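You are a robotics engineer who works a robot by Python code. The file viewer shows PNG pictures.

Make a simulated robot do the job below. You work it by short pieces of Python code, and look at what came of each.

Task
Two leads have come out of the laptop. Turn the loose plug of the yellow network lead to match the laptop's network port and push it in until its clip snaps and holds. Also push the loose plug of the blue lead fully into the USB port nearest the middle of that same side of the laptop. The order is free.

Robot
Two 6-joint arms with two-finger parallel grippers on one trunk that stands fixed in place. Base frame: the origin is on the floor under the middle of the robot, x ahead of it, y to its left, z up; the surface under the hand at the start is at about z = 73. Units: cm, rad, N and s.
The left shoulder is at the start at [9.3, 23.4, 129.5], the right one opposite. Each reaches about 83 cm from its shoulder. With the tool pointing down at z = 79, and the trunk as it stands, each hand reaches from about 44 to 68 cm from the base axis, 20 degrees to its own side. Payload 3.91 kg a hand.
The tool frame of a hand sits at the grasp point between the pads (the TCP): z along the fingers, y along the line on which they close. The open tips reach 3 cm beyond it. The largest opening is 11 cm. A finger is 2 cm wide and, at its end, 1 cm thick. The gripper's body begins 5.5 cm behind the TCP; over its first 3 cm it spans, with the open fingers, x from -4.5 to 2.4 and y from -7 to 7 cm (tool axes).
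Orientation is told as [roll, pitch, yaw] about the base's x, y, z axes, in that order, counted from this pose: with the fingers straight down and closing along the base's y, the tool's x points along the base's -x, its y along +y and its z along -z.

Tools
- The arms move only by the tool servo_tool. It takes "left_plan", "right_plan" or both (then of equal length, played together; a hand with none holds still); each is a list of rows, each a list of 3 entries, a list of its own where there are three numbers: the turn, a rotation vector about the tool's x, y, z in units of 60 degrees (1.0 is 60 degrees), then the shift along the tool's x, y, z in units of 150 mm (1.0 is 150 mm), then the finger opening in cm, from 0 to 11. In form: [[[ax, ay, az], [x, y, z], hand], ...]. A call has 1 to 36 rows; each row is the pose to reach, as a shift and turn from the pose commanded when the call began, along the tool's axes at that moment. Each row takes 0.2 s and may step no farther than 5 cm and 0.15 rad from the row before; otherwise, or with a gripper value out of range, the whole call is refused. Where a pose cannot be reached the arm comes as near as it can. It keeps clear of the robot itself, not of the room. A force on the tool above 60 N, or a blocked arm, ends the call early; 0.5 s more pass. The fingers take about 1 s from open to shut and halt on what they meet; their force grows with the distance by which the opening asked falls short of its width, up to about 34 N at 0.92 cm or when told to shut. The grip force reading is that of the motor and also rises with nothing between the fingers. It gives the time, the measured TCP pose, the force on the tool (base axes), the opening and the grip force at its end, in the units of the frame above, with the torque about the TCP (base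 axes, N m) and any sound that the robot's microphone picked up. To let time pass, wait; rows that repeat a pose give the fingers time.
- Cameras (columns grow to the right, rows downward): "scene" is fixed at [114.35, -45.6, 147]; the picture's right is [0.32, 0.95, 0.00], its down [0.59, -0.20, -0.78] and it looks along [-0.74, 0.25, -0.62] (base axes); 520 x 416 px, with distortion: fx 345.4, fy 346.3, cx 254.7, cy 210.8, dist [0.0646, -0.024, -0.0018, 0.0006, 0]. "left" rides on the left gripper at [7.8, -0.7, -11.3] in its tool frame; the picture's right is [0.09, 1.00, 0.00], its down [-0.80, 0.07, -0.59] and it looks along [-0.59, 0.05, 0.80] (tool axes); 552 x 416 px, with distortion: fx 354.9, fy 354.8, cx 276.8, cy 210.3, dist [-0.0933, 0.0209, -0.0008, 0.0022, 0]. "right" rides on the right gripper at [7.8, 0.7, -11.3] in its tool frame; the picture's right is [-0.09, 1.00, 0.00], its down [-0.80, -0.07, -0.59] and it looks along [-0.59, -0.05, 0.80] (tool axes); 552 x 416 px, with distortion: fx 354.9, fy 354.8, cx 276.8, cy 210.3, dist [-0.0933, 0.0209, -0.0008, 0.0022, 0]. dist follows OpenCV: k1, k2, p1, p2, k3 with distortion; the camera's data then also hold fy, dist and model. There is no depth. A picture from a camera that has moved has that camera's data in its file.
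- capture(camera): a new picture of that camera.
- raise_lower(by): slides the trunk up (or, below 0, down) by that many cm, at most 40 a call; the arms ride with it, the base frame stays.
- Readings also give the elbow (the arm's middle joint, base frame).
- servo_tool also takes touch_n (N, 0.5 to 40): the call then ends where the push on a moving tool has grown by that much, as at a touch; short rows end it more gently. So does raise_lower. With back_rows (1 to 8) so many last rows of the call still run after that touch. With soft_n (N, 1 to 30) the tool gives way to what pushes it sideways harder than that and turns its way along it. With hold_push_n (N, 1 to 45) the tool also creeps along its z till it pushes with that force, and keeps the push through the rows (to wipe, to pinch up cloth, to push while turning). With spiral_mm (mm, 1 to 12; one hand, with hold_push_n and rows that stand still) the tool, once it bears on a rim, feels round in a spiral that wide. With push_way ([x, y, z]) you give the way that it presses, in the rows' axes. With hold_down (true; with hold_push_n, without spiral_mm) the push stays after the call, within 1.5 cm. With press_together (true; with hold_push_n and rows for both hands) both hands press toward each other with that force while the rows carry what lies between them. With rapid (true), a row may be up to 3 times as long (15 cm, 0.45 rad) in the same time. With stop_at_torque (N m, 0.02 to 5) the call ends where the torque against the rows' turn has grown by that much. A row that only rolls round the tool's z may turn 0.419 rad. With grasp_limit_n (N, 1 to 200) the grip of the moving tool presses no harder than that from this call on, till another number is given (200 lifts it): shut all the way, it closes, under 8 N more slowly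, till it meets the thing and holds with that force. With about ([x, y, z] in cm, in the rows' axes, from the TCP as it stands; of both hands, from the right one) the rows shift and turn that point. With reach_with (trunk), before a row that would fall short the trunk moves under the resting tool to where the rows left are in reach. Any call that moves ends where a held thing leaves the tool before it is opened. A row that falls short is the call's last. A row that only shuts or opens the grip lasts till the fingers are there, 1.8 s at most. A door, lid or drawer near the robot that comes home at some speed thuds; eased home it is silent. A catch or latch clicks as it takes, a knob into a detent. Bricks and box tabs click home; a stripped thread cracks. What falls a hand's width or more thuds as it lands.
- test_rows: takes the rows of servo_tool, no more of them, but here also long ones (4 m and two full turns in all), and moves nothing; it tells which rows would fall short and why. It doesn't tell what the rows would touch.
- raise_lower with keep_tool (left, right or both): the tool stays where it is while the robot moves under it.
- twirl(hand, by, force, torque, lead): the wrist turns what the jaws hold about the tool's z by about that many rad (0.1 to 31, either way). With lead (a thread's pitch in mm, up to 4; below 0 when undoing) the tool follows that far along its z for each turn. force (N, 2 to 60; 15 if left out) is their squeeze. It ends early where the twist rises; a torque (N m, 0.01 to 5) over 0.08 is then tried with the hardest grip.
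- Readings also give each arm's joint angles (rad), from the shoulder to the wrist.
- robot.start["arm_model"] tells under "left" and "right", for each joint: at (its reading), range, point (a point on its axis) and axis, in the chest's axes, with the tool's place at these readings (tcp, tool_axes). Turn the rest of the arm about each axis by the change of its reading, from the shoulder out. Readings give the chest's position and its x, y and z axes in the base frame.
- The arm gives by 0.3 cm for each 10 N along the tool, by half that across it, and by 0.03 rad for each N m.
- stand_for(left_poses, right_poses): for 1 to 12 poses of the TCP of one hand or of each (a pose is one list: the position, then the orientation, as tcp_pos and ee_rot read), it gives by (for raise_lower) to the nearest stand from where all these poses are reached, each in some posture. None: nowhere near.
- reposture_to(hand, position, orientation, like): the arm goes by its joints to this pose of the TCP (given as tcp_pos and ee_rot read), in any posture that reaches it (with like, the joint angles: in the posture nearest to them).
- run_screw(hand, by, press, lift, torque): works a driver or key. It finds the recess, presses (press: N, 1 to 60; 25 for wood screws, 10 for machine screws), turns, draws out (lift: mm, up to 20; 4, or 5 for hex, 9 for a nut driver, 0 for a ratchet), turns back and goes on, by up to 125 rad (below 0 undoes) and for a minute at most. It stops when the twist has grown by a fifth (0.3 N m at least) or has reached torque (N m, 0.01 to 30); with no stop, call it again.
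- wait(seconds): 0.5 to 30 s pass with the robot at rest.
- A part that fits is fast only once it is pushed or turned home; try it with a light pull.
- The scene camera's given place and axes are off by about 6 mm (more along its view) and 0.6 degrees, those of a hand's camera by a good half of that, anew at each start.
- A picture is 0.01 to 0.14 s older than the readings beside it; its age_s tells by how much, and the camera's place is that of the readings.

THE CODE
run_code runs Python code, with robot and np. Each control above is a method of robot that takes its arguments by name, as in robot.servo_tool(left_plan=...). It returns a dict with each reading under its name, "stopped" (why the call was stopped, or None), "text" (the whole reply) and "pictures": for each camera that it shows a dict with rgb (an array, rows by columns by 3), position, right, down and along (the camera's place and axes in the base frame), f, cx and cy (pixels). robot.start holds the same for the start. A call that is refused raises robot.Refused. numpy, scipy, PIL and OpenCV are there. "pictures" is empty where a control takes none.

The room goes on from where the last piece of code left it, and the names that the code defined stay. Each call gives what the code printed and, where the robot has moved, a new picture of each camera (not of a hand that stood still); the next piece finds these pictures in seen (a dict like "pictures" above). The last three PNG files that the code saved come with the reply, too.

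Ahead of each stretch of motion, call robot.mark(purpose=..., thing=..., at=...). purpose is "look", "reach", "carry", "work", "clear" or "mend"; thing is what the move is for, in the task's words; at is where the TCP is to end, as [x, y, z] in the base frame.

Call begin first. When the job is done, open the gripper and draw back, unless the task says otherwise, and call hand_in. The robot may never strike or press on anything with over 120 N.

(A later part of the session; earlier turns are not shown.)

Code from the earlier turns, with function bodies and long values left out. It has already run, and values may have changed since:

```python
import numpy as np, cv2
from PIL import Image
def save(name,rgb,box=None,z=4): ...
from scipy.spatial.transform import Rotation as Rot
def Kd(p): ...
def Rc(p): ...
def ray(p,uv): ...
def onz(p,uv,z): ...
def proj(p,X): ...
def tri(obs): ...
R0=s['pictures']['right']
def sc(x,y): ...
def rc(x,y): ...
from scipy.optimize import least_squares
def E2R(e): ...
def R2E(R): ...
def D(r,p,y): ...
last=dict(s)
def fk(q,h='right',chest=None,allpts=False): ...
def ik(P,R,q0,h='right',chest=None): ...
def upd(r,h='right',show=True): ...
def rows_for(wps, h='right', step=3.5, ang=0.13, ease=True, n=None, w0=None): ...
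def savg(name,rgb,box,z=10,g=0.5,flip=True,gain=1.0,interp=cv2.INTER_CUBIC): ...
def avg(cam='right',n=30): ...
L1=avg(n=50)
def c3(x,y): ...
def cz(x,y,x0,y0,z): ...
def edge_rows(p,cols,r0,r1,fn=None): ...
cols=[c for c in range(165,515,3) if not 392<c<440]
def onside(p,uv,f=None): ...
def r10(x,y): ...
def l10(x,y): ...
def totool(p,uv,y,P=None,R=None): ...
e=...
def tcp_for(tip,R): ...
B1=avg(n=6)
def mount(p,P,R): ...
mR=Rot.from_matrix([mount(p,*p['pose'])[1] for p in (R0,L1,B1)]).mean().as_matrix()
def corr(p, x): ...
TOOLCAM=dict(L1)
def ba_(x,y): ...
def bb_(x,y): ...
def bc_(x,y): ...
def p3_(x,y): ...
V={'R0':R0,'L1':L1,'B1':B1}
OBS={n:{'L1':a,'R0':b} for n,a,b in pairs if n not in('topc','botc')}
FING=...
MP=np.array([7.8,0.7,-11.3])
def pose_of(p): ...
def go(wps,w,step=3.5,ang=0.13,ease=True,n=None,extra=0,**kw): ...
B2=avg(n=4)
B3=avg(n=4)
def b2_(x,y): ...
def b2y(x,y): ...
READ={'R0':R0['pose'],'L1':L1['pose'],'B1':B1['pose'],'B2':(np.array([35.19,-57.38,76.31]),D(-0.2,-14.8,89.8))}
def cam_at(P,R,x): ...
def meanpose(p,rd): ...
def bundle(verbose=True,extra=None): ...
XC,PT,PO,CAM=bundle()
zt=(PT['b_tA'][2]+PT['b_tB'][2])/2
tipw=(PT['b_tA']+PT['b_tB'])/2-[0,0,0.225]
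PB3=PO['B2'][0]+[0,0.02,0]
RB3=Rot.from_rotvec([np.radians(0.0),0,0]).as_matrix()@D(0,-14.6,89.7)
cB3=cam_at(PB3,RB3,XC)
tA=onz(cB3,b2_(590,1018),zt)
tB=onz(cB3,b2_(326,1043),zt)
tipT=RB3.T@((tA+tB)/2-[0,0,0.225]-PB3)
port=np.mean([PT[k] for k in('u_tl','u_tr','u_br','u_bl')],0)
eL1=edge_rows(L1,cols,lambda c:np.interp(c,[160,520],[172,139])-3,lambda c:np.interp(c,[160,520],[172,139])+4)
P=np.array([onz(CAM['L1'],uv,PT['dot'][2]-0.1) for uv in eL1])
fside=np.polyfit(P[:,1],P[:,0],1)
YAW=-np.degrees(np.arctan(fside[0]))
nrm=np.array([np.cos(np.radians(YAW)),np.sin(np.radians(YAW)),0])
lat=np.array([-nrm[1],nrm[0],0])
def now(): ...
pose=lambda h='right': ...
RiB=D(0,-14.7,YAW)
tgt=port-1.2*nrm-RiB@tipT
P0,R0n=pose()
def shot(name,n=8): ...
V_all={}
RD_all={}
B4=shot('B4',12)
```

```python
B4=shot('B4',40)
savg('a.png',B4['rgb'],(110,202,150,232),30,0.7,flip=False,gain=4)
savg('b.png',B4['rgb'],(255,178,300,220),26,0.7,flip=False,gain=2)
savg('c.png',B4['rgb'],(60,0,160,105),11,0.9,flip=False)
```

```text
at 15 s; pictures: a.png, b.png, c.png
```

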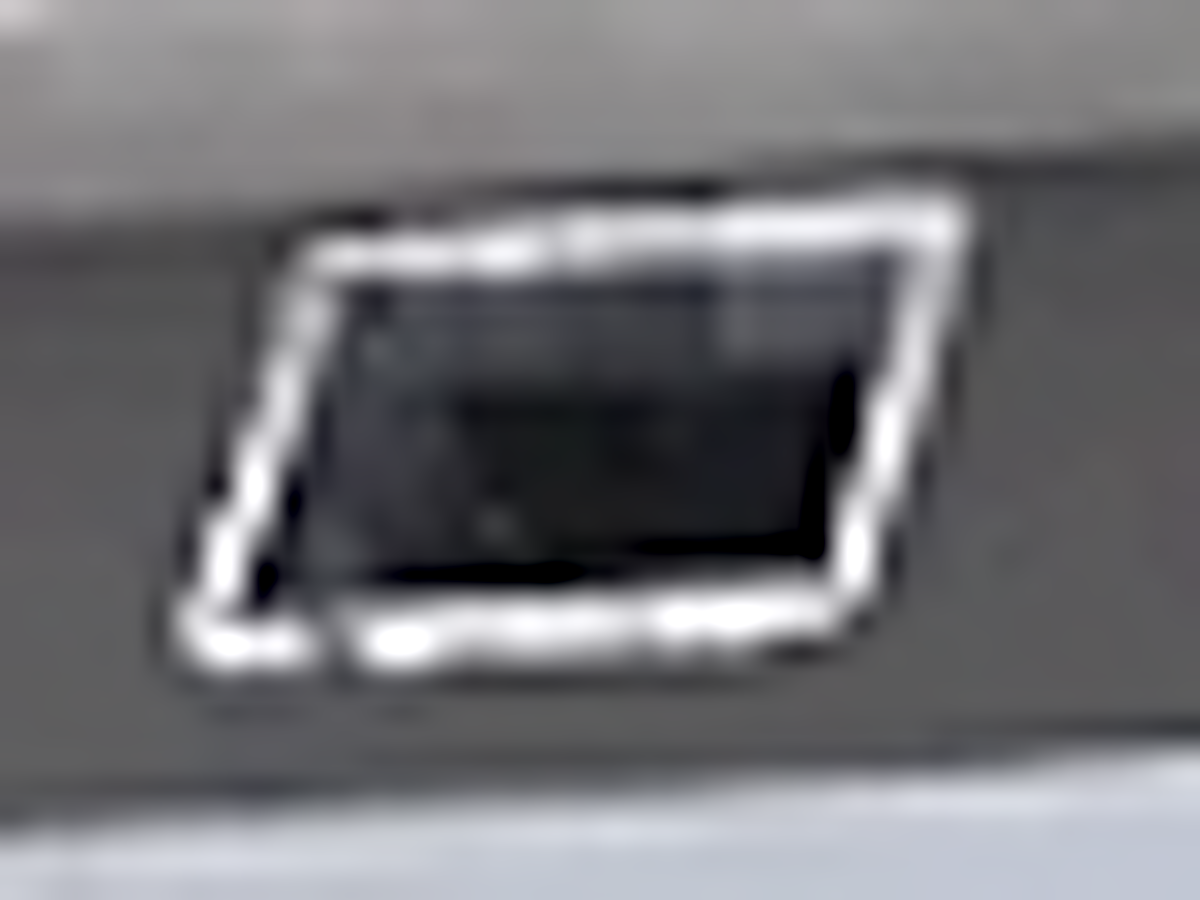

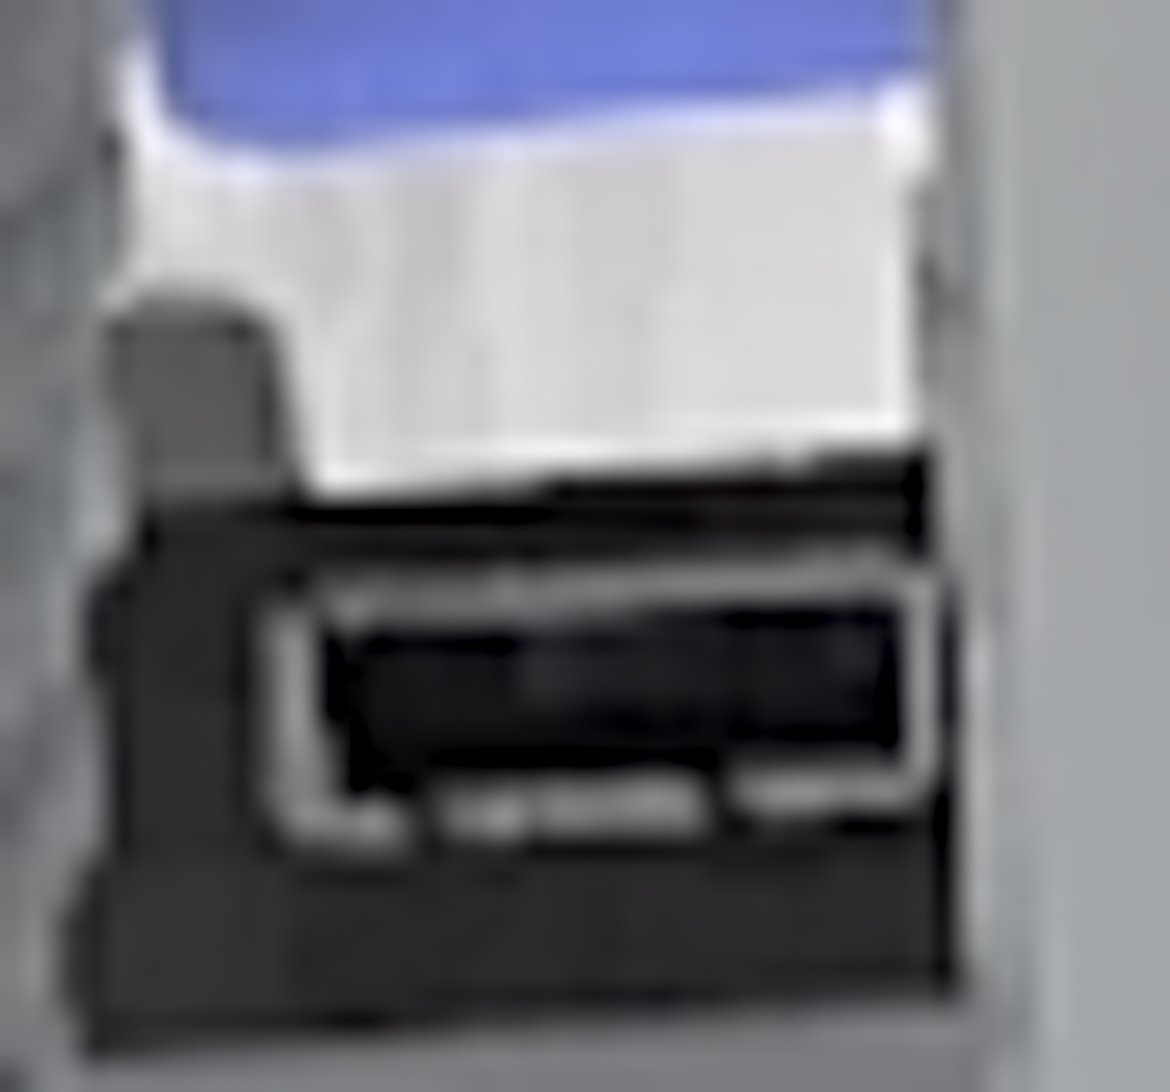

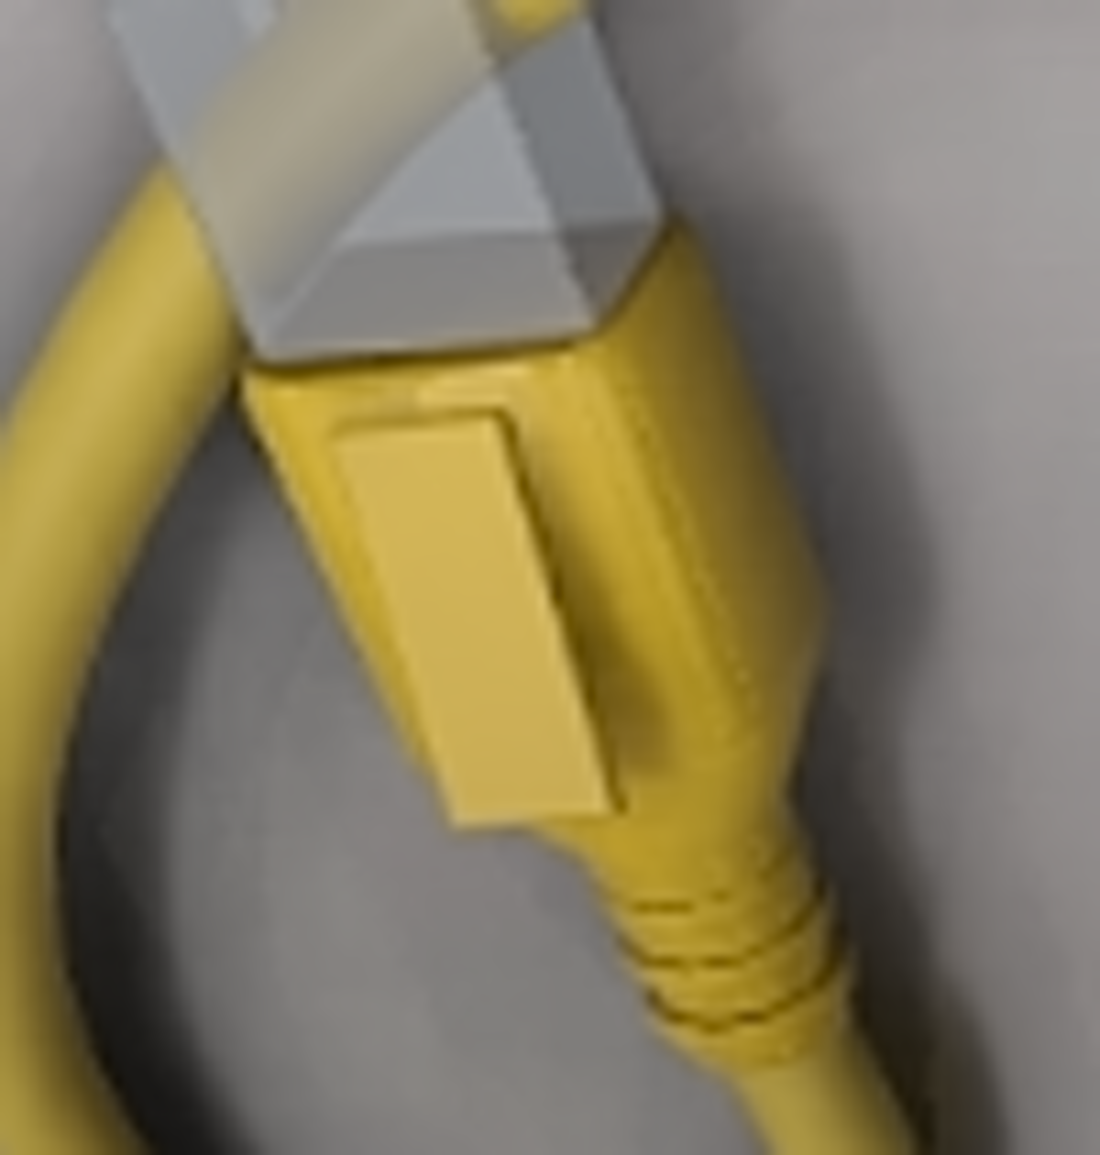

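```python
V['B4']=B4;READ['B4']=RD_all['B4']
def a4(x,y): return cz(x,y,110,202,30)
def b4(x,y): return cz(x,y,255,178,26)
def c4(x,y): return cz(x,y,60,0,11)
OBS['u_tl']['B4']=b4(305,828);OBS['u_tr']['B4']=b4(925,783);OBS['u_br']['B4']=b4(922,573);OBS['u_bl']['B4']=b4(285,612)
OBS['r_tl']={'L1':(178.5,163.6),'B4':a4(205,645)};OBS['r_tr']={'L1':(196.6,162.2),'B4':a4(845,610)};OBS['r_br']={'L1':(196.9,149.9),'B4':a4(940,218)};OBS['r_bl']={'L1':(179,151.6),'B4':a4(315,260)}
for n,uv in {'y_nrl':(258,360),'y_nrr':(598,335),'y_lrl':(455,828),'y_lrr':(618,812),'y_lfl':(332,432),'y_lfr':(498,418)}.items(): OBS[n]['B4']=c4(*uv)
def extra(X,PO):
    rj=np.array([X[k] for k in('r_tl','r_tr','r_br','r_bl')]);u=np.array([X[k] for k in('u_tl','u_tr','u_br','u_bl')])
    A=np.r_[rj,u];d=A@nrm
    return np.r_[(d-d.mean())/0.03]
XC,PT,PO,CAM=bundle(extra=extra)
port=np.mean([PT[k] for k in('u_tl','u_tr','u_br','u_bl')],0);rjp=np.mean([PT[k] for k in('r_tl','r_tr','r_br','r_bl')],0);print('usb',port,'rj',rjp)
zt=(PT['b_tA'][2]+PT['b_tB'][2])/2
PB3=PO['B2'][0]+[0,0.02,0];cB3=cam_at(PB3,RB3,XC);tA=onz(cB3,b2_(590,1018),zt);tB=onz(cB3,b2_(326,1043),zt)
tipT=RB3.T@((tA+tB)/2-[0,0,0.225]-PB3);print('tip in tool',tipT)
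tw=PO['B4'][0]+PO['B4'][1]@tipT;d=port-tw;print('tip',tw,'to go: along',d@nrm,'lat',d@lat,'up',d[2])
print('tip px pred',proj(CAM['B4'],tw+[0,0,.225]),'seen',(np.array(b4(305,505))+b4(915,455))/2)
```

```text
mount [-0.049  0.116 -0.088] [-0.109  0.044 -0.011] [0.959 2.943 1.562 0.068] rms 0.4482195498868396
R0 [ 33.061 -40.401 101.678] [ 0.126  0.06  -0.041] [ 0.009 -0.021  0.009]
L1 [ 41.071 -58.996  80.597] [ -0.092 -35.139   0.166] [-0.087 -0.005  0.011]
B1 [ 34.96  -57.928  79.36 ] [  0.235 -15.231  90.559] [-0.002 -0.005 -0.033]
B2 [ 35.26  -57.37   76.281] [ -0.19  -14.876  89.819] [0.037 0.027 0.019]
B4 [ 44.439 -56.804  77.403] [  0.204 -15.059   1.891] [ 0.043  0.003 -0.007]
dot [ 53.349 -53.841  75.305] 0.0
0 [ 55.987 -53.957  75.254] 0.1
3 [ 53.515 -55.881  75.263] 0.1
2 [ 55.208 -55.809  75.278] 0.0
6 [ 53.602 -57.701  75.263] 0.1
5 [ 55.245 -57.639  75.276] 0.1
usbc [ 48.582 -53.939  74.33 ] 0.0
u_tl [ 48.709 -57.393  74.582] 0.3
u_tr [ 48.633 -56.097  74.629] 0.4
u_br [ 48.649 -56.088  74.044] 0.1
u_bl [ 48.686 -57.403  74.053] 0.3
keyc [ 50.62  -53.129  75.209] 0.2
y_nfl [ 37.907 -63.161  73.999] 0.6
y_nfr [ 37.924 -62.005  73.999] 0.2
y_nrl [ 39.035 -63.147  73.96 ] 0.4
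y_nrr [ 39.039 -62.009  73.996] 0.4
y_lrl [ 40.416 -62.901  74.489] 0.4
y_lrr [ 40.414 -62.327  74.514] 0.4
y_lfl [ 39.183 -62.885  74.199] 0.4
y_lfr [ 39.187 -62.313  74.221] 0.3
b_tA [ 34.736 -54.376  73.563] 0.3
b_tB [ 35.868 -54.392  73.561] 0.1
r_tl [ 49.019 -65.735  74.773] 0.0
r_tr [ 48.969 -64.475  74.804] 0.0
r_br [ 48.968 -64.488  73.887] 0.1
r_bl [ 49.016 -65.748  73.87 ] 0.1
usb [ 48.669 -56.745  74.327] rj [ 48.993 -65.112  74.334]
tip in tool [-2.197 -0.02   3.615]
tip [ 47.499 -56.71   74.483] to go: along 1.1685181307246844 lat -0.08016492880260215 up -0.15557391170632684
tip px pred [[277.698 195.441]] seen [277.981 195.981]
at 15 s; pictures: none, as the robot has not moved
```

```python
def rel_rows(Pc,Rc_,poses,w):
    return [[list(Rot.from_matrix(Rc_.T@R).as_rotvec()/np.radians(60)),list(Rc_.T@(P-Pc)/15),float(w)] for P,R in poses]
RiB=D(0,-14.6,YAW)
ps=[(port+a*nrm-RiB@tipT,RiB) for a in (-0.9,-0.6,-0.35,-0.15,0,0.12,0.24,0.35)]
robot.mark(purpose='work',thing='loose plug of the blue lead into the middle USB port',at=list(port+1.1*nrm-RiB@tipT))
r=upd(robot.servo_tool(right_plan=rel_rows(*PO['B4'],ps,0),touch_n=4))
P,R=pose();d=P+R@tipT-port;print('tip in',d@nrm,'lat',d@lat,'up',d[2])
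B5=shot('B5',8)
savg('a.png',B5['rgb'],(245,160,305,220),18,0.7,flip=False,gain=1.6)
```

```text
t 17.2 stopped None | pos [45.79, -57.09, 77.2] rot [ -0.1 -14.3   2.5] F [0.3, 0.0, -0.6] M [-0.03, 0.04, 0.02] w 1.42 g 34.6 q [0.079, 0.946, 0.0, 1.393, 0.984, -1.292, -0.175]
    ["right joints allow a turn about the tool's z of: [3.142, -2.793]"]
tip in 0.21597780341951964 lat -0.1274288831280005 up -0.19409228688654423
at 17 s; pictures: scene, right, a.png
```

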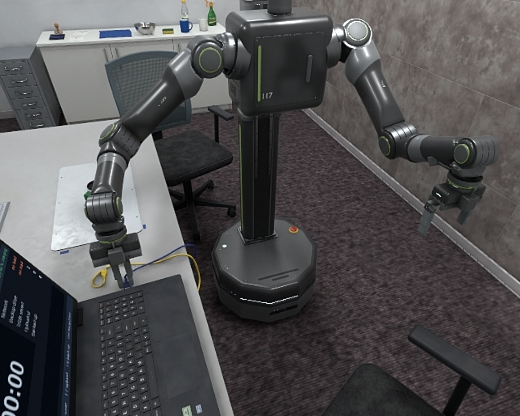

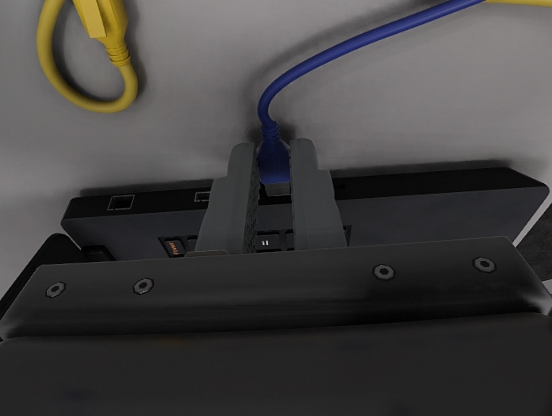

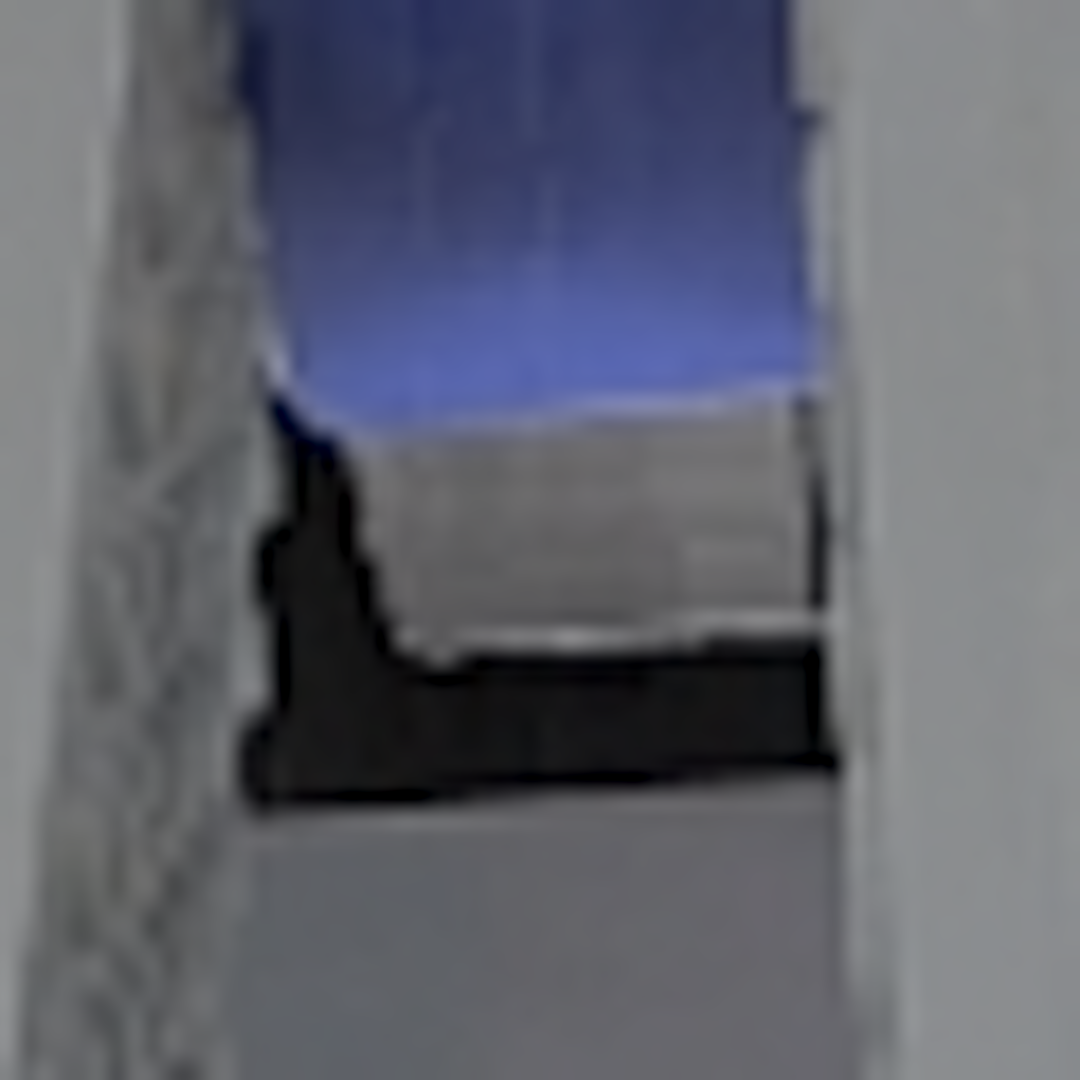

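```python
P,R=pose()
ps=[(P+a*nrm+lat*0.04+[0,0,0.03],R) for a in np.arange(0.12,1.3,0.12)]
r=upd(robot.servo_tool(right_plan=rel_rows(P,R,ps,0),touch_n=12))
P,R=pose();d=P+R@tipT-port;print('tip in',d@nrm,'lat',d@lat,'up',d[2])
B6=shot('B6',8)
savg('a.png',B6['rgb'],(245,150,305,210),18,0.7,flip=False,gain=1.6)
S1=avg('scene',6);savg('b.png',S1['rgb'],(0,230,160,416),6,0.8,flip=False)
```

```text
t 19.5 stopped None | pos [46.74, -56.83, 77.15] rot [  0.2 -14.    2.3] F [-9.2, 3.4, 0.7] M [0.1, 0.1, -0.02] w 1.42 g 34.4 q [0.12, 0.925, 0.0, 1.358, 0.965, -1.316, -0.188]
    ["right joints allow a turn about the tool's z of: [3.142, -2.793]", 'heard: snap']
tip in 1.0818761749355086 lat -0.05852117696568158 up -0.19588823268792055
at 20 s; pictures: scene, right, a.png, b.png
```

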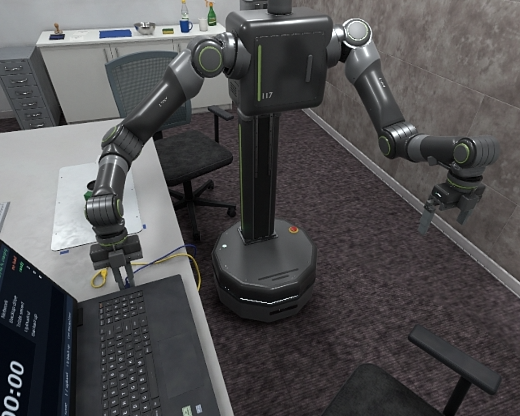

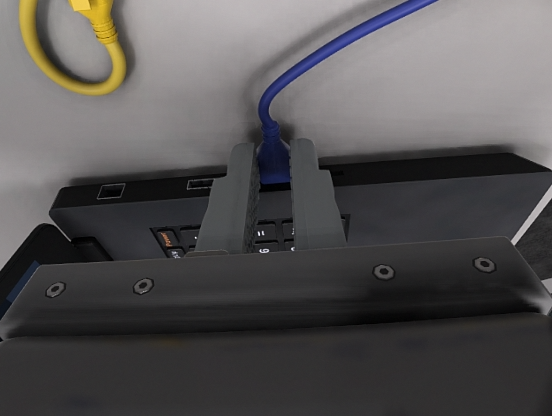

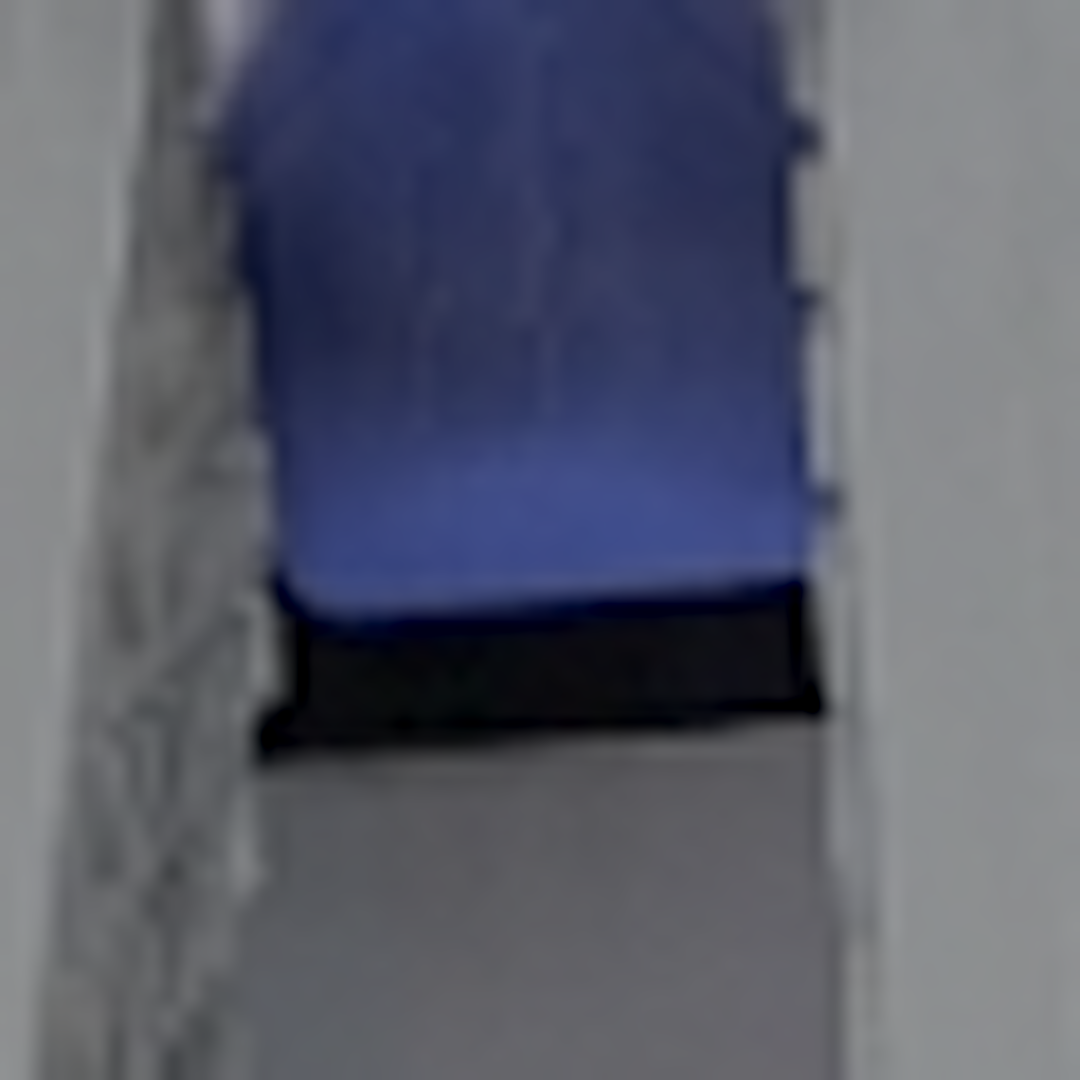

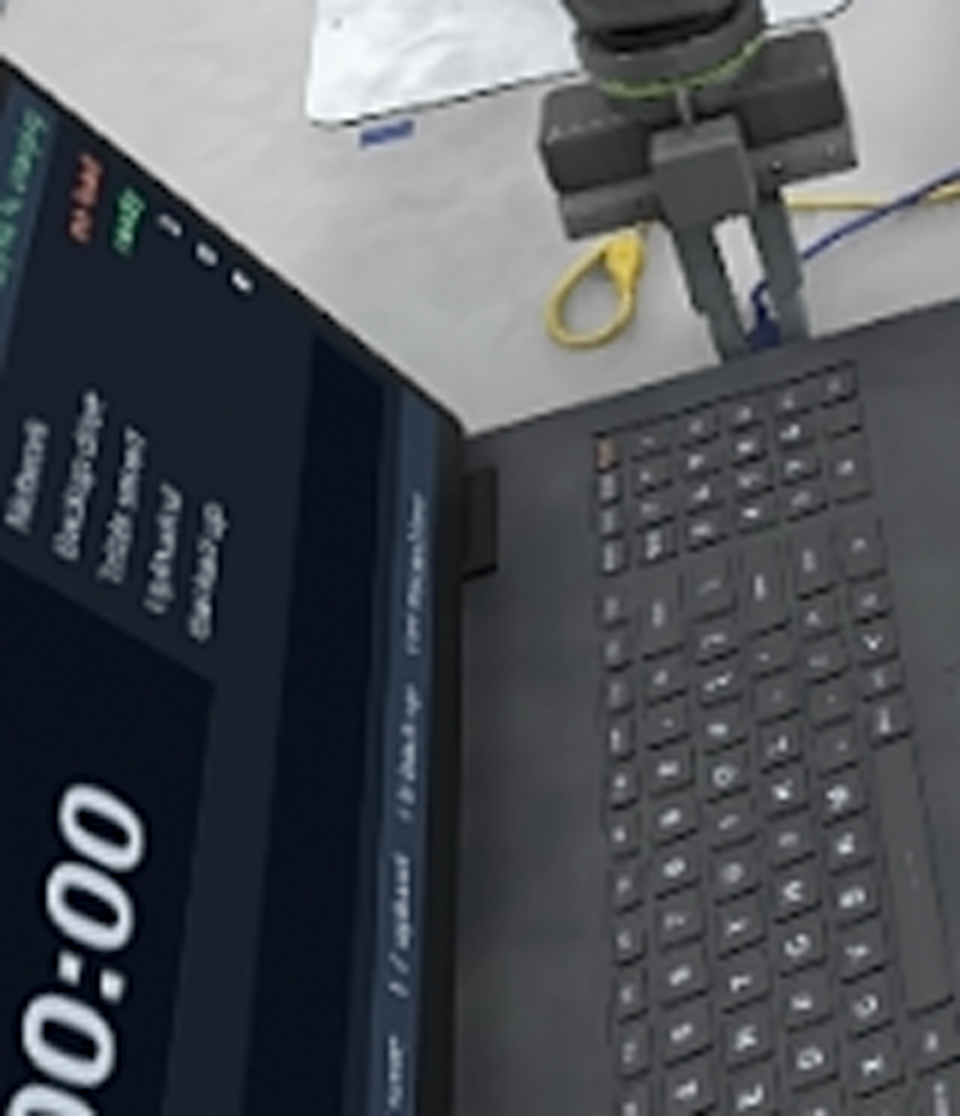

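```python
def topview(p,z,x0=36,x1=46,y0=-67.5,y1=-59,res=100):
    xs=np.arange(x0,x1,1/res);ys=np.arange(y1,y0,-1/res);X,Y=np.meshgrid(xs,ys)
    uv=proj(p,np.c_[X.ravel(),Y.ravel(),np.full(X.size,z)]).reshape(*X.shape,2).astype(np.float32)
    im=cv2.remap(p['rgb'].astype(np.float32),uv[...,0],uv[...,1],cv2.INTER_CUBIC);im=np.clip(im,0,255).astype(np.uint8).copy()
    for x in range(int(x0),int(x1)+1):
        c=int((x-x0)*res);cv2.line(im,(c,0),(c,im.shape[0]),(0,0,255),1);cv2.putText(im,str(x),(c+2,14),0,0.5,(255,0,0),1)
    for y in range(int(y0),int(y1)+1):
        c=int((y1-y)*res);cv2.line(im,(0,c),(im.shape[1],c),(0,0,255),1);cv2.putText(im,str(y),(2,c-3),0,0.5,(255,0,0),1)
    return im
for v,nm in (('B4','a.png'),('B2','b.png')):
    c=dict(CAM[v]);c['rgb']=V[v]['rgb'];Image.fromarray(topview(c,73.28)).save(nm)
for v,nm,uv,z in [('B4','boot bottom rear',c4(828,610),73.2),('B4','boot bottom front',c4(680,215),73.2),('B4','nose bottom rear',c4(660,218),73.19)]: print(nm,onz(CAM[v],uv,z))
for k in PT:
    if k.startswith('y_'): print(k,PT[k])
print(tri([(CAM['B4'],c4(660,218)),(CAM['B2'],b2y(1055,505)),(CAM['B1'],ba_(1000,382)),(CAM['L1'],l10(345,852))]))
print(tri([(CAM['B2'],b2y(1295,125)),(CAM['B1'],ba_(1232,22))]), onz(CAM['B2'],b2y(1295,125),73.19))
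```

```text
boot bottom rear [ 40.419 -61.916  73.2  ]
boot bottom front [ 39.017 -61.943  73.2  ]
nose bottom rear [ 39.023 -62.017  73.19 ]
y_nfl [ 37.907 -63.161  73.999]
y_nfr [ 37.924 -62.005  73.999]
y_nrl [ 39.035 -63.147  73.96 ]
y_nrr [ 39.039 -62.009  73.996]
y_lrl [ 40.416 -62.901  74.489]
y_lrr [ 40.414 -62.327  74.514]
y_lfl [ 39.183 -62.885  74.199]
y_lfr [ 39.187 -62.313  74.221]
(array([ 39.012, -62.001,  73.229]), [array([0. , 0.1]), array([ 0.2, -0. ]), array([-0., -0.]), array([0., 0.])])
(array([ 37.858, -63.145,  73.346]), [array([-0.1, -0.1]), array([0.1, 0.1])]) [ 37.901 -63.08   73.19 ]
at 20 s; pictures: a.png, b.png
```

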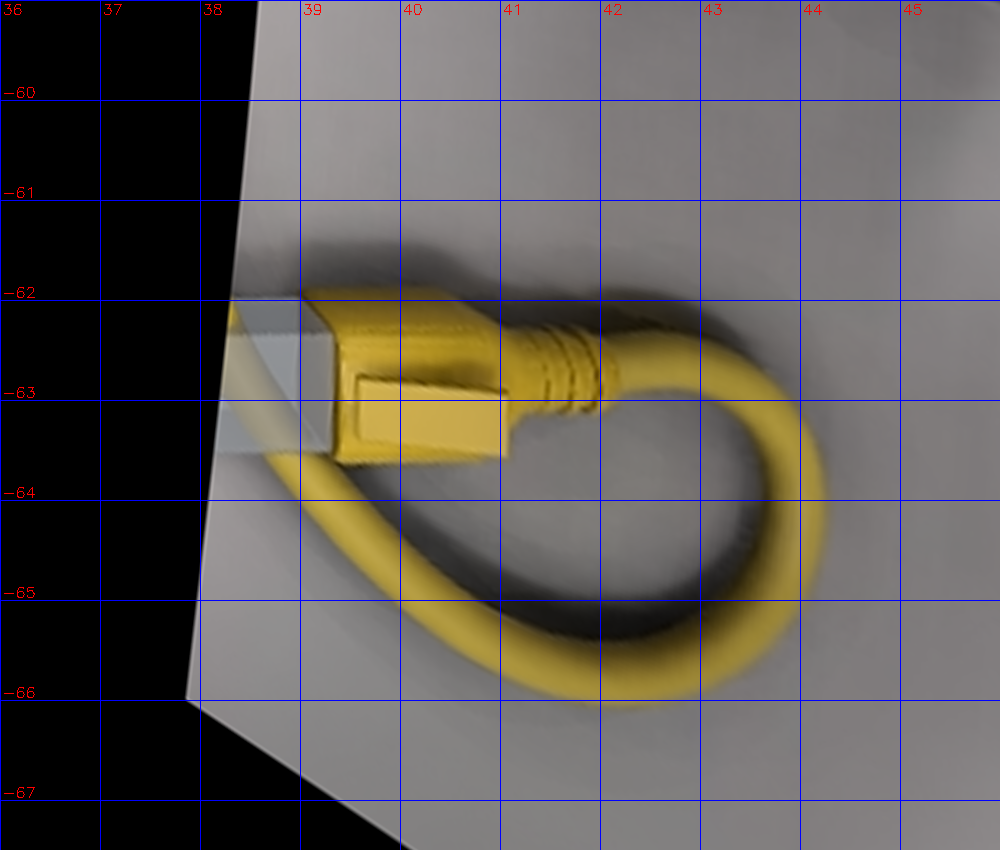

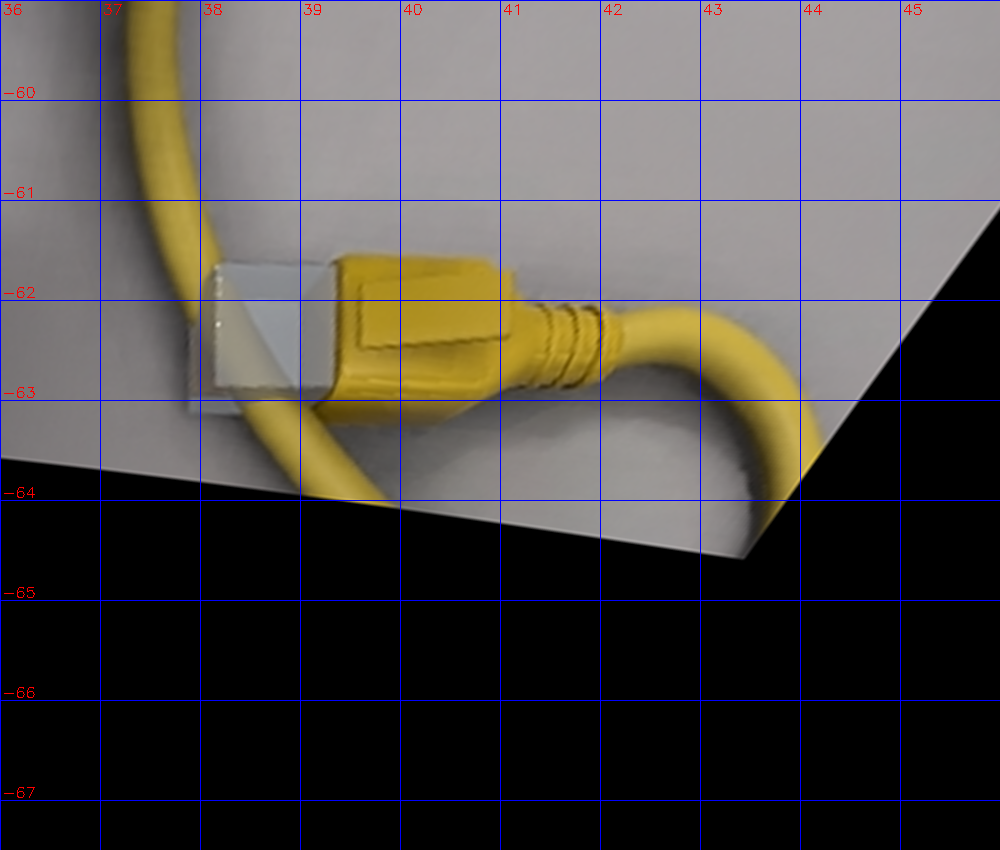

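```python
P,R=pose()
TH=20
RgY=D(0,TH,0)
tipY=np.array([40.15,-62.58,73.48]);gY=tipY-2.94*RgY[:,2]
robot.mark(purpose='clear',thing='loose plug of the blue lead',at=list(P-0.6*nrm+[0,0,2.2]))
ps=[(P-0.12*nrm,R),(P-0.2*nrm,R),(P-0.2*nrm,R),(P-0.25*nrm+[0,0,0.3],R),(P-0.4*nrm+[0,0,1.1],R),(P-0.6*nrm+[0,0,2.2],R)]
r=upd(robot.servo_tool(right_plan=rel_rows(P,R,ps,2.2)))
B7=shot('B7',6)
robot.mark(purpose='reach',thing='loose plug of the yellow network lead',at=list(gY))
go([(np.array([43.5,-60.3,79.4]),D(0,3,1)),(gY+[0.25,0,1.9],RgY)],2.2,step=1.8,ang=0.11)
Y1=shot('Y1',6)
savg('a.png',B7['rgb'],(225,100,325,210),10,0.7,flip=False,gain=1.4)
savg('b.png',Y1['rgb'],(215,80,335,220),8,0.8,flip=False)
```

```text
t 21.2 stopped None | pos [46.48, -56.84, 79.18] rot [  0.1 -14.3   2.2] F [-0.5, 0.1, 0.3] M [0.01, -0.01, 0.01] w 2.22 g 0.0 q [0.098, 0.976, 0.0, 1.421, 1.005, -1.33, -0.145]
    ["right joints allow a turn about the tool's z of: [3.142, -2.793]"]
t 23.2 stopped None | pos [41.54, -62.67, 78.35] rot [-0.1 19.9  0.1] F [0.5, 0.4, -0.6] M [0.01, 0.0, -0.04] w 2.22 g 0.0 q [0.394, 0.892, 0.0, 0.932, 0.688, -1.845, -0.407]
    ["right joints allow a turn about the tool's z of: [3.316, -2.443]"]
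   true [ 41.53  -62.547  78.373] [-0.072 19.876  0.048]
at 23 s; pictures: scene, right, a.png, b.png
```

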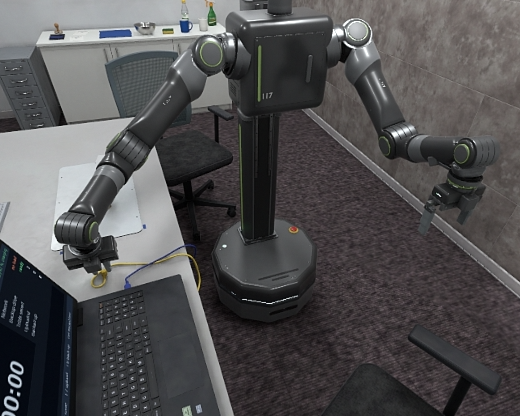

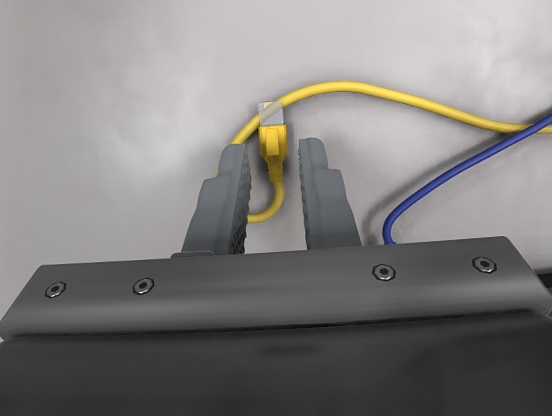

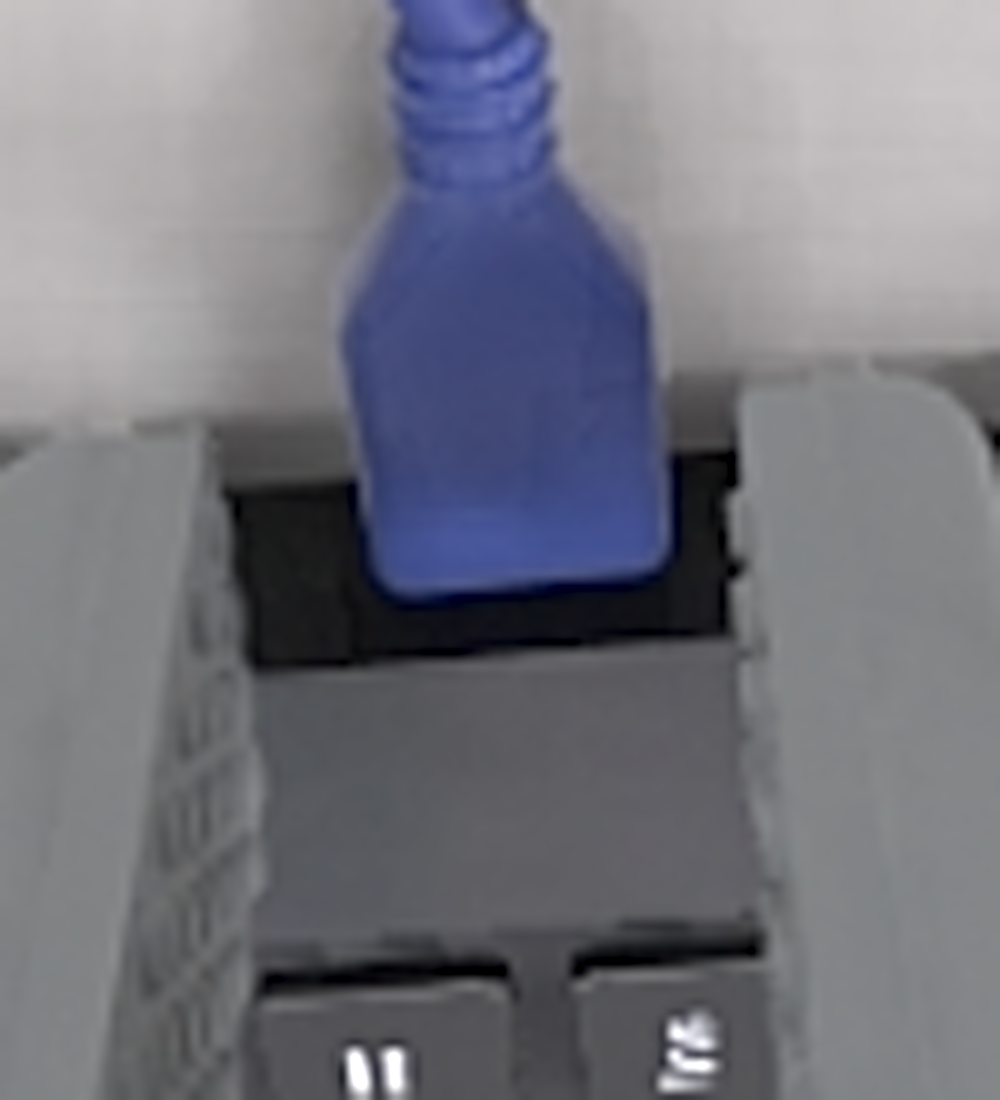

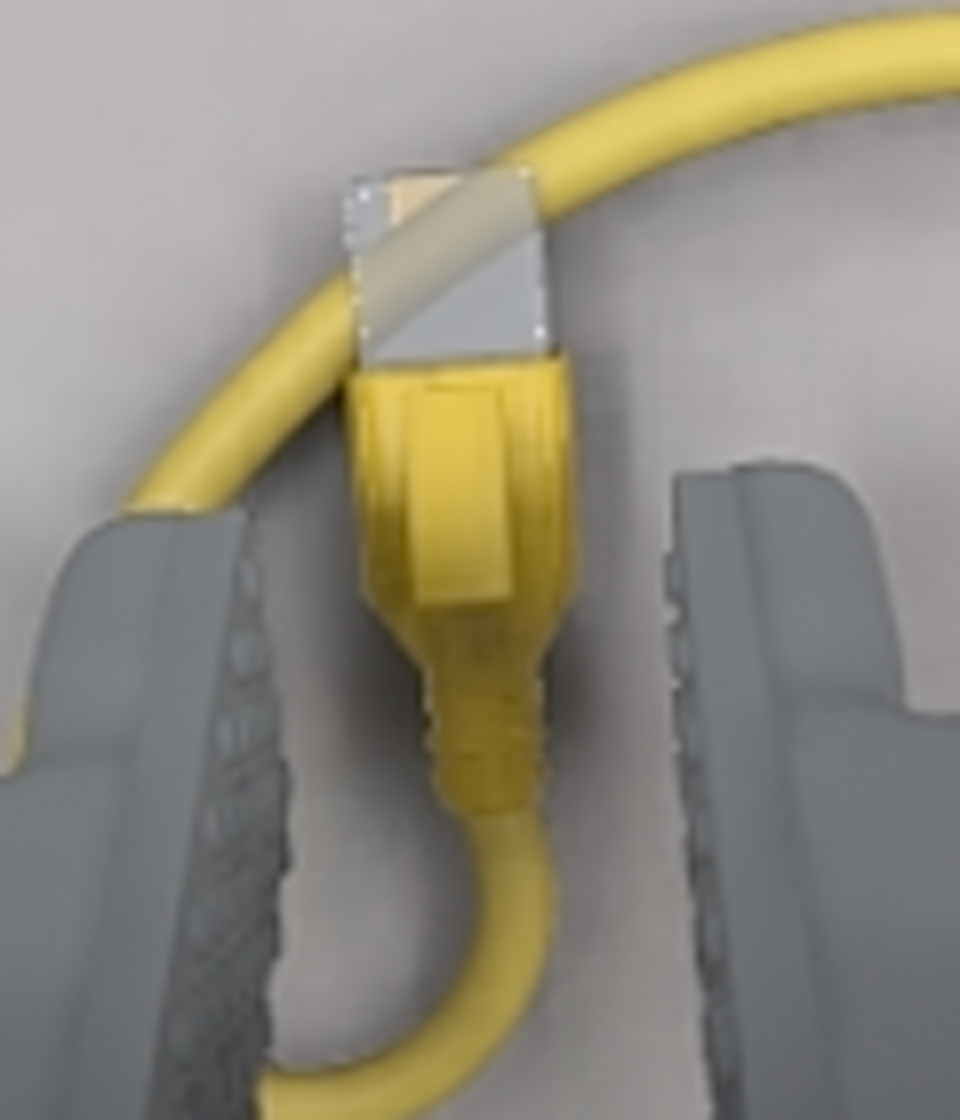

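```python
V['Y1']=Y1;READ['Y1']=RD_all['Y1']
def y1(x,y): return cz(x,y,215,80,8)
for n,uv in {'y_nfl':(343,183),'y_nfr':(533,168),'y_nrl':(362,367),'y_nrr':(550,355),'y_lrl':(417,605),'y_lrr':(512,598),'y_lfl':(406,392),'y_lfr':(500,387)}.items(): OBS[n]['Y1']=y1(*uv)
XC,PT,PO,CAM=bundle(extra=extra)
rjp=np.mean([PT[k] for k in('r_tl','r_tr','r_br','r_bl')],0)
nr=(PT['y_nrl']+PT['y_nrr'])/2;nf=(PT['y_nfl']+PT['y_nfr'])/2;print(nf,nr,rjp)
tipY=np.array([nr[0]+1.13,nr[1]-0.01,nr[2]-0.49]);gY=tipY-2.94*RgY[:,2];print(gY)
P1,R1=PO['Y1']
ps=[(P1+(gY-P1)*np.array([min(1,a*1.5),min(1,a*1.5),a]),RgY) for a in (0.15,0.4,0.65,0.85,1.0)]
r=upd(robot.servo_tool(right_plan=rel_rows(P1,R1,ps,2.2),touch_n=4))
print(pose()[0])
Y2=shot('Y2',6)
savg('a.png',Y2['rgb'],(215,90,335,230),8,0.8,flip=False)
```

```text
mount [-0.045  0.12  -0.099] [-0.108  0.036 -0.015] [0.96  2.94  1.56  0.071] rms 0.4462691314954121
R0 [ 33.061 -40.4   101.679] [ 0.125  0.058 -0.038] [ 0.009 -0.02   0.011]
L1 [ 41.071 -59.004  80.603] [ -0.097 -35.137   0.177] [-0.087 -0.012  0.018]
B1 [ 34.958 -57.934  79.362] [  0.236 -15.231  90.558] [-0.005 -0.01  -0.031]
B2 [ 35.258 -57.376  76.282] [ -0.19  -14.876  89.816] [0.035 0.021 0.02 ]
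B4 [ 44.439 -56.809  77.409] [  0.197 -15.052   1.893] [ 0.043 -0.002 -0.001]
Y1 [ 41.534 -62.524  78.356] [-0.065 19.867  0.041] [ 0.004  0.023 -0.017]
dot [ 53.351 -53.846  75.312] 0.0
0 [ 55.989 -53.962  75.261] 0.1
3 [ 53.517 -55.887  75.27 ] 0.1
2 [ 55.211 -55.815  75.286] 0.0
6 [ 53.605 -57.707  75.27 ] 0.1
5 [ 55.248 -57.646  75.284] 0.0
usbc [ 48.587 -53.944  74.335] 0.1
u_tl [ 48.716 -57.399  74.586] 0.3
u_tr [ 48.64  -56.102  74.633] 0.4
u_br [ 48.656 -56.093  74.047] 0.1
u_bl [ 48.693 -57.409  74.056] 0.3
keyc [ 50.629 -53.131  75.212] 0.2
y_nfl [ 37.907 -63.171  74.003] 0.6
y_nfr [ 37.921 -62.018  74.008] 0.2
y_nrl [ 39.029 -63.159  73.97 ] 0.4
y_nrr [ 39.037 -62.017  74.002] 0.4
y_lrl [ 40.417 -62.912  74.493] 0.4
y_lrr [ 40.416 -62.336  74.518] 0.4
y_lfl [ 39.18  -62.895  74.206] 0.4
y_lfr [ 39.186 -62.322  74.226] 0.3
b_tA [ 34.733 -54.382  73.568] 0.3
b_tB [ 35.866 -54.398  73.566] 0.1
r_tl [ 49.026 -65.748  74.779] 0.0
r_tr [ 48.977 -64.487  74.809] 0.0
r_br [ 48.975 -64.501  73.892] 0.1
r_bl [ 49.023 -65.761  73.875] 0.1
[ 37.914 -62.595  74.005] [ 39.033 -62.588  73.986] [ 49.    -65.124  74.339]
[ 41.168 -62.598  76.258]
t 24.6 stopped None | pos [41.15, -62.64, 76.31] rot [-0.1 19.9  0.2] F [-0.3, 0.2, 0.2] M [0.0, -0.02, 0.02] w 2.22 g 0.0 q [0.4, 0.867, 0.0, 0.869, 0.66, -1.792, -0.433]
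    ["right joints allow a turn about the tool's z of: [3.316, -2.443]"]
[ 41.202 -62.668  76.323]
at 25 s; pictures: scene, right, a.png
```

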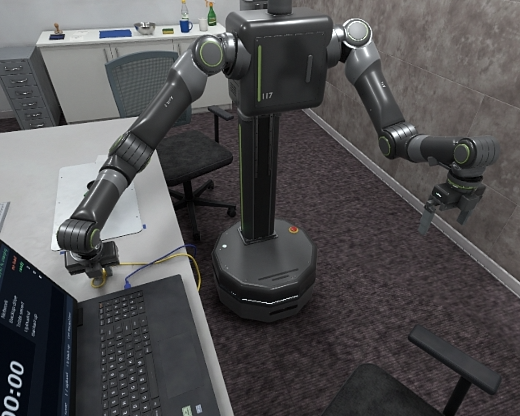

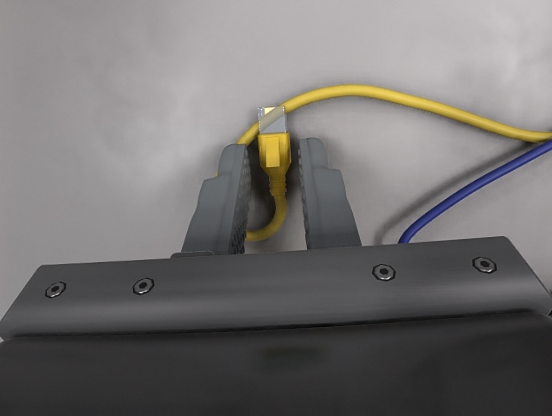

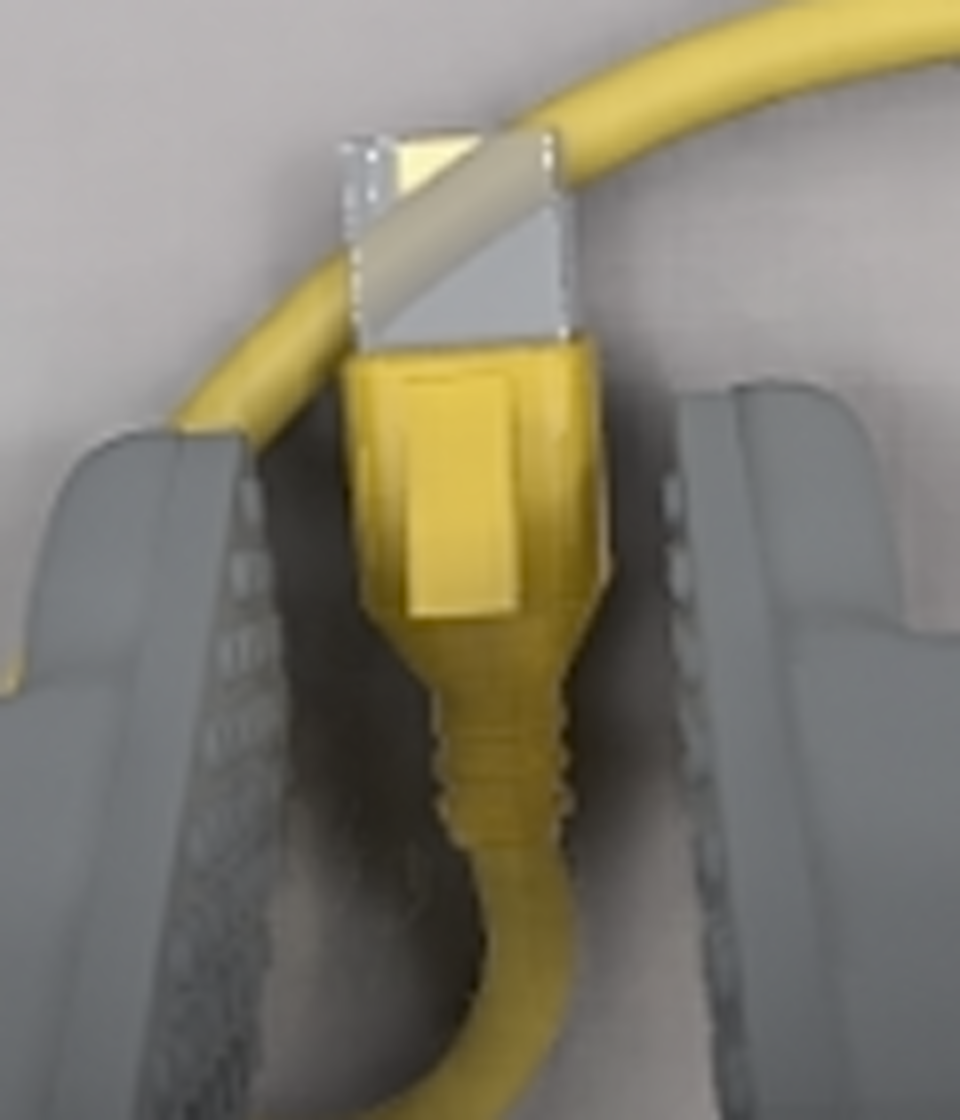

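```python
r=upd(robot.servo_tool(right_plan=[[[0,0,0],[0,0,0],0]]))
Y3=shot('Y3',8);print(pose()[0],np.degrees(R2E(pose()[1])))
savg('a.png',Y3['rgb'],(245,95,305,185),14,0.8,flip=False)
savg('b.png',Y2['rgb'],(245,95,305,185),14,0.8,flip=False)
```

```text
t 25.4 stopped None | pos [41.16, -62.67, 76.32] rot [ 0.  19.9  0.1] F [0.1, -0.8, 0.3] M [0.01, -0.01, -0.02] w 1.22 g 34.4 q [0.403, 0.867, 0.0, 0.864, 0.66, -1.794, -0.436]
    ["right joints allow a turn about the tool's z of: [3.316, -2.443]"]
[ 41.214 -62.701  76.341] [-0.004 19.986  0.056]
at 25 s; pictures: scene, right, a.png, b.png
```

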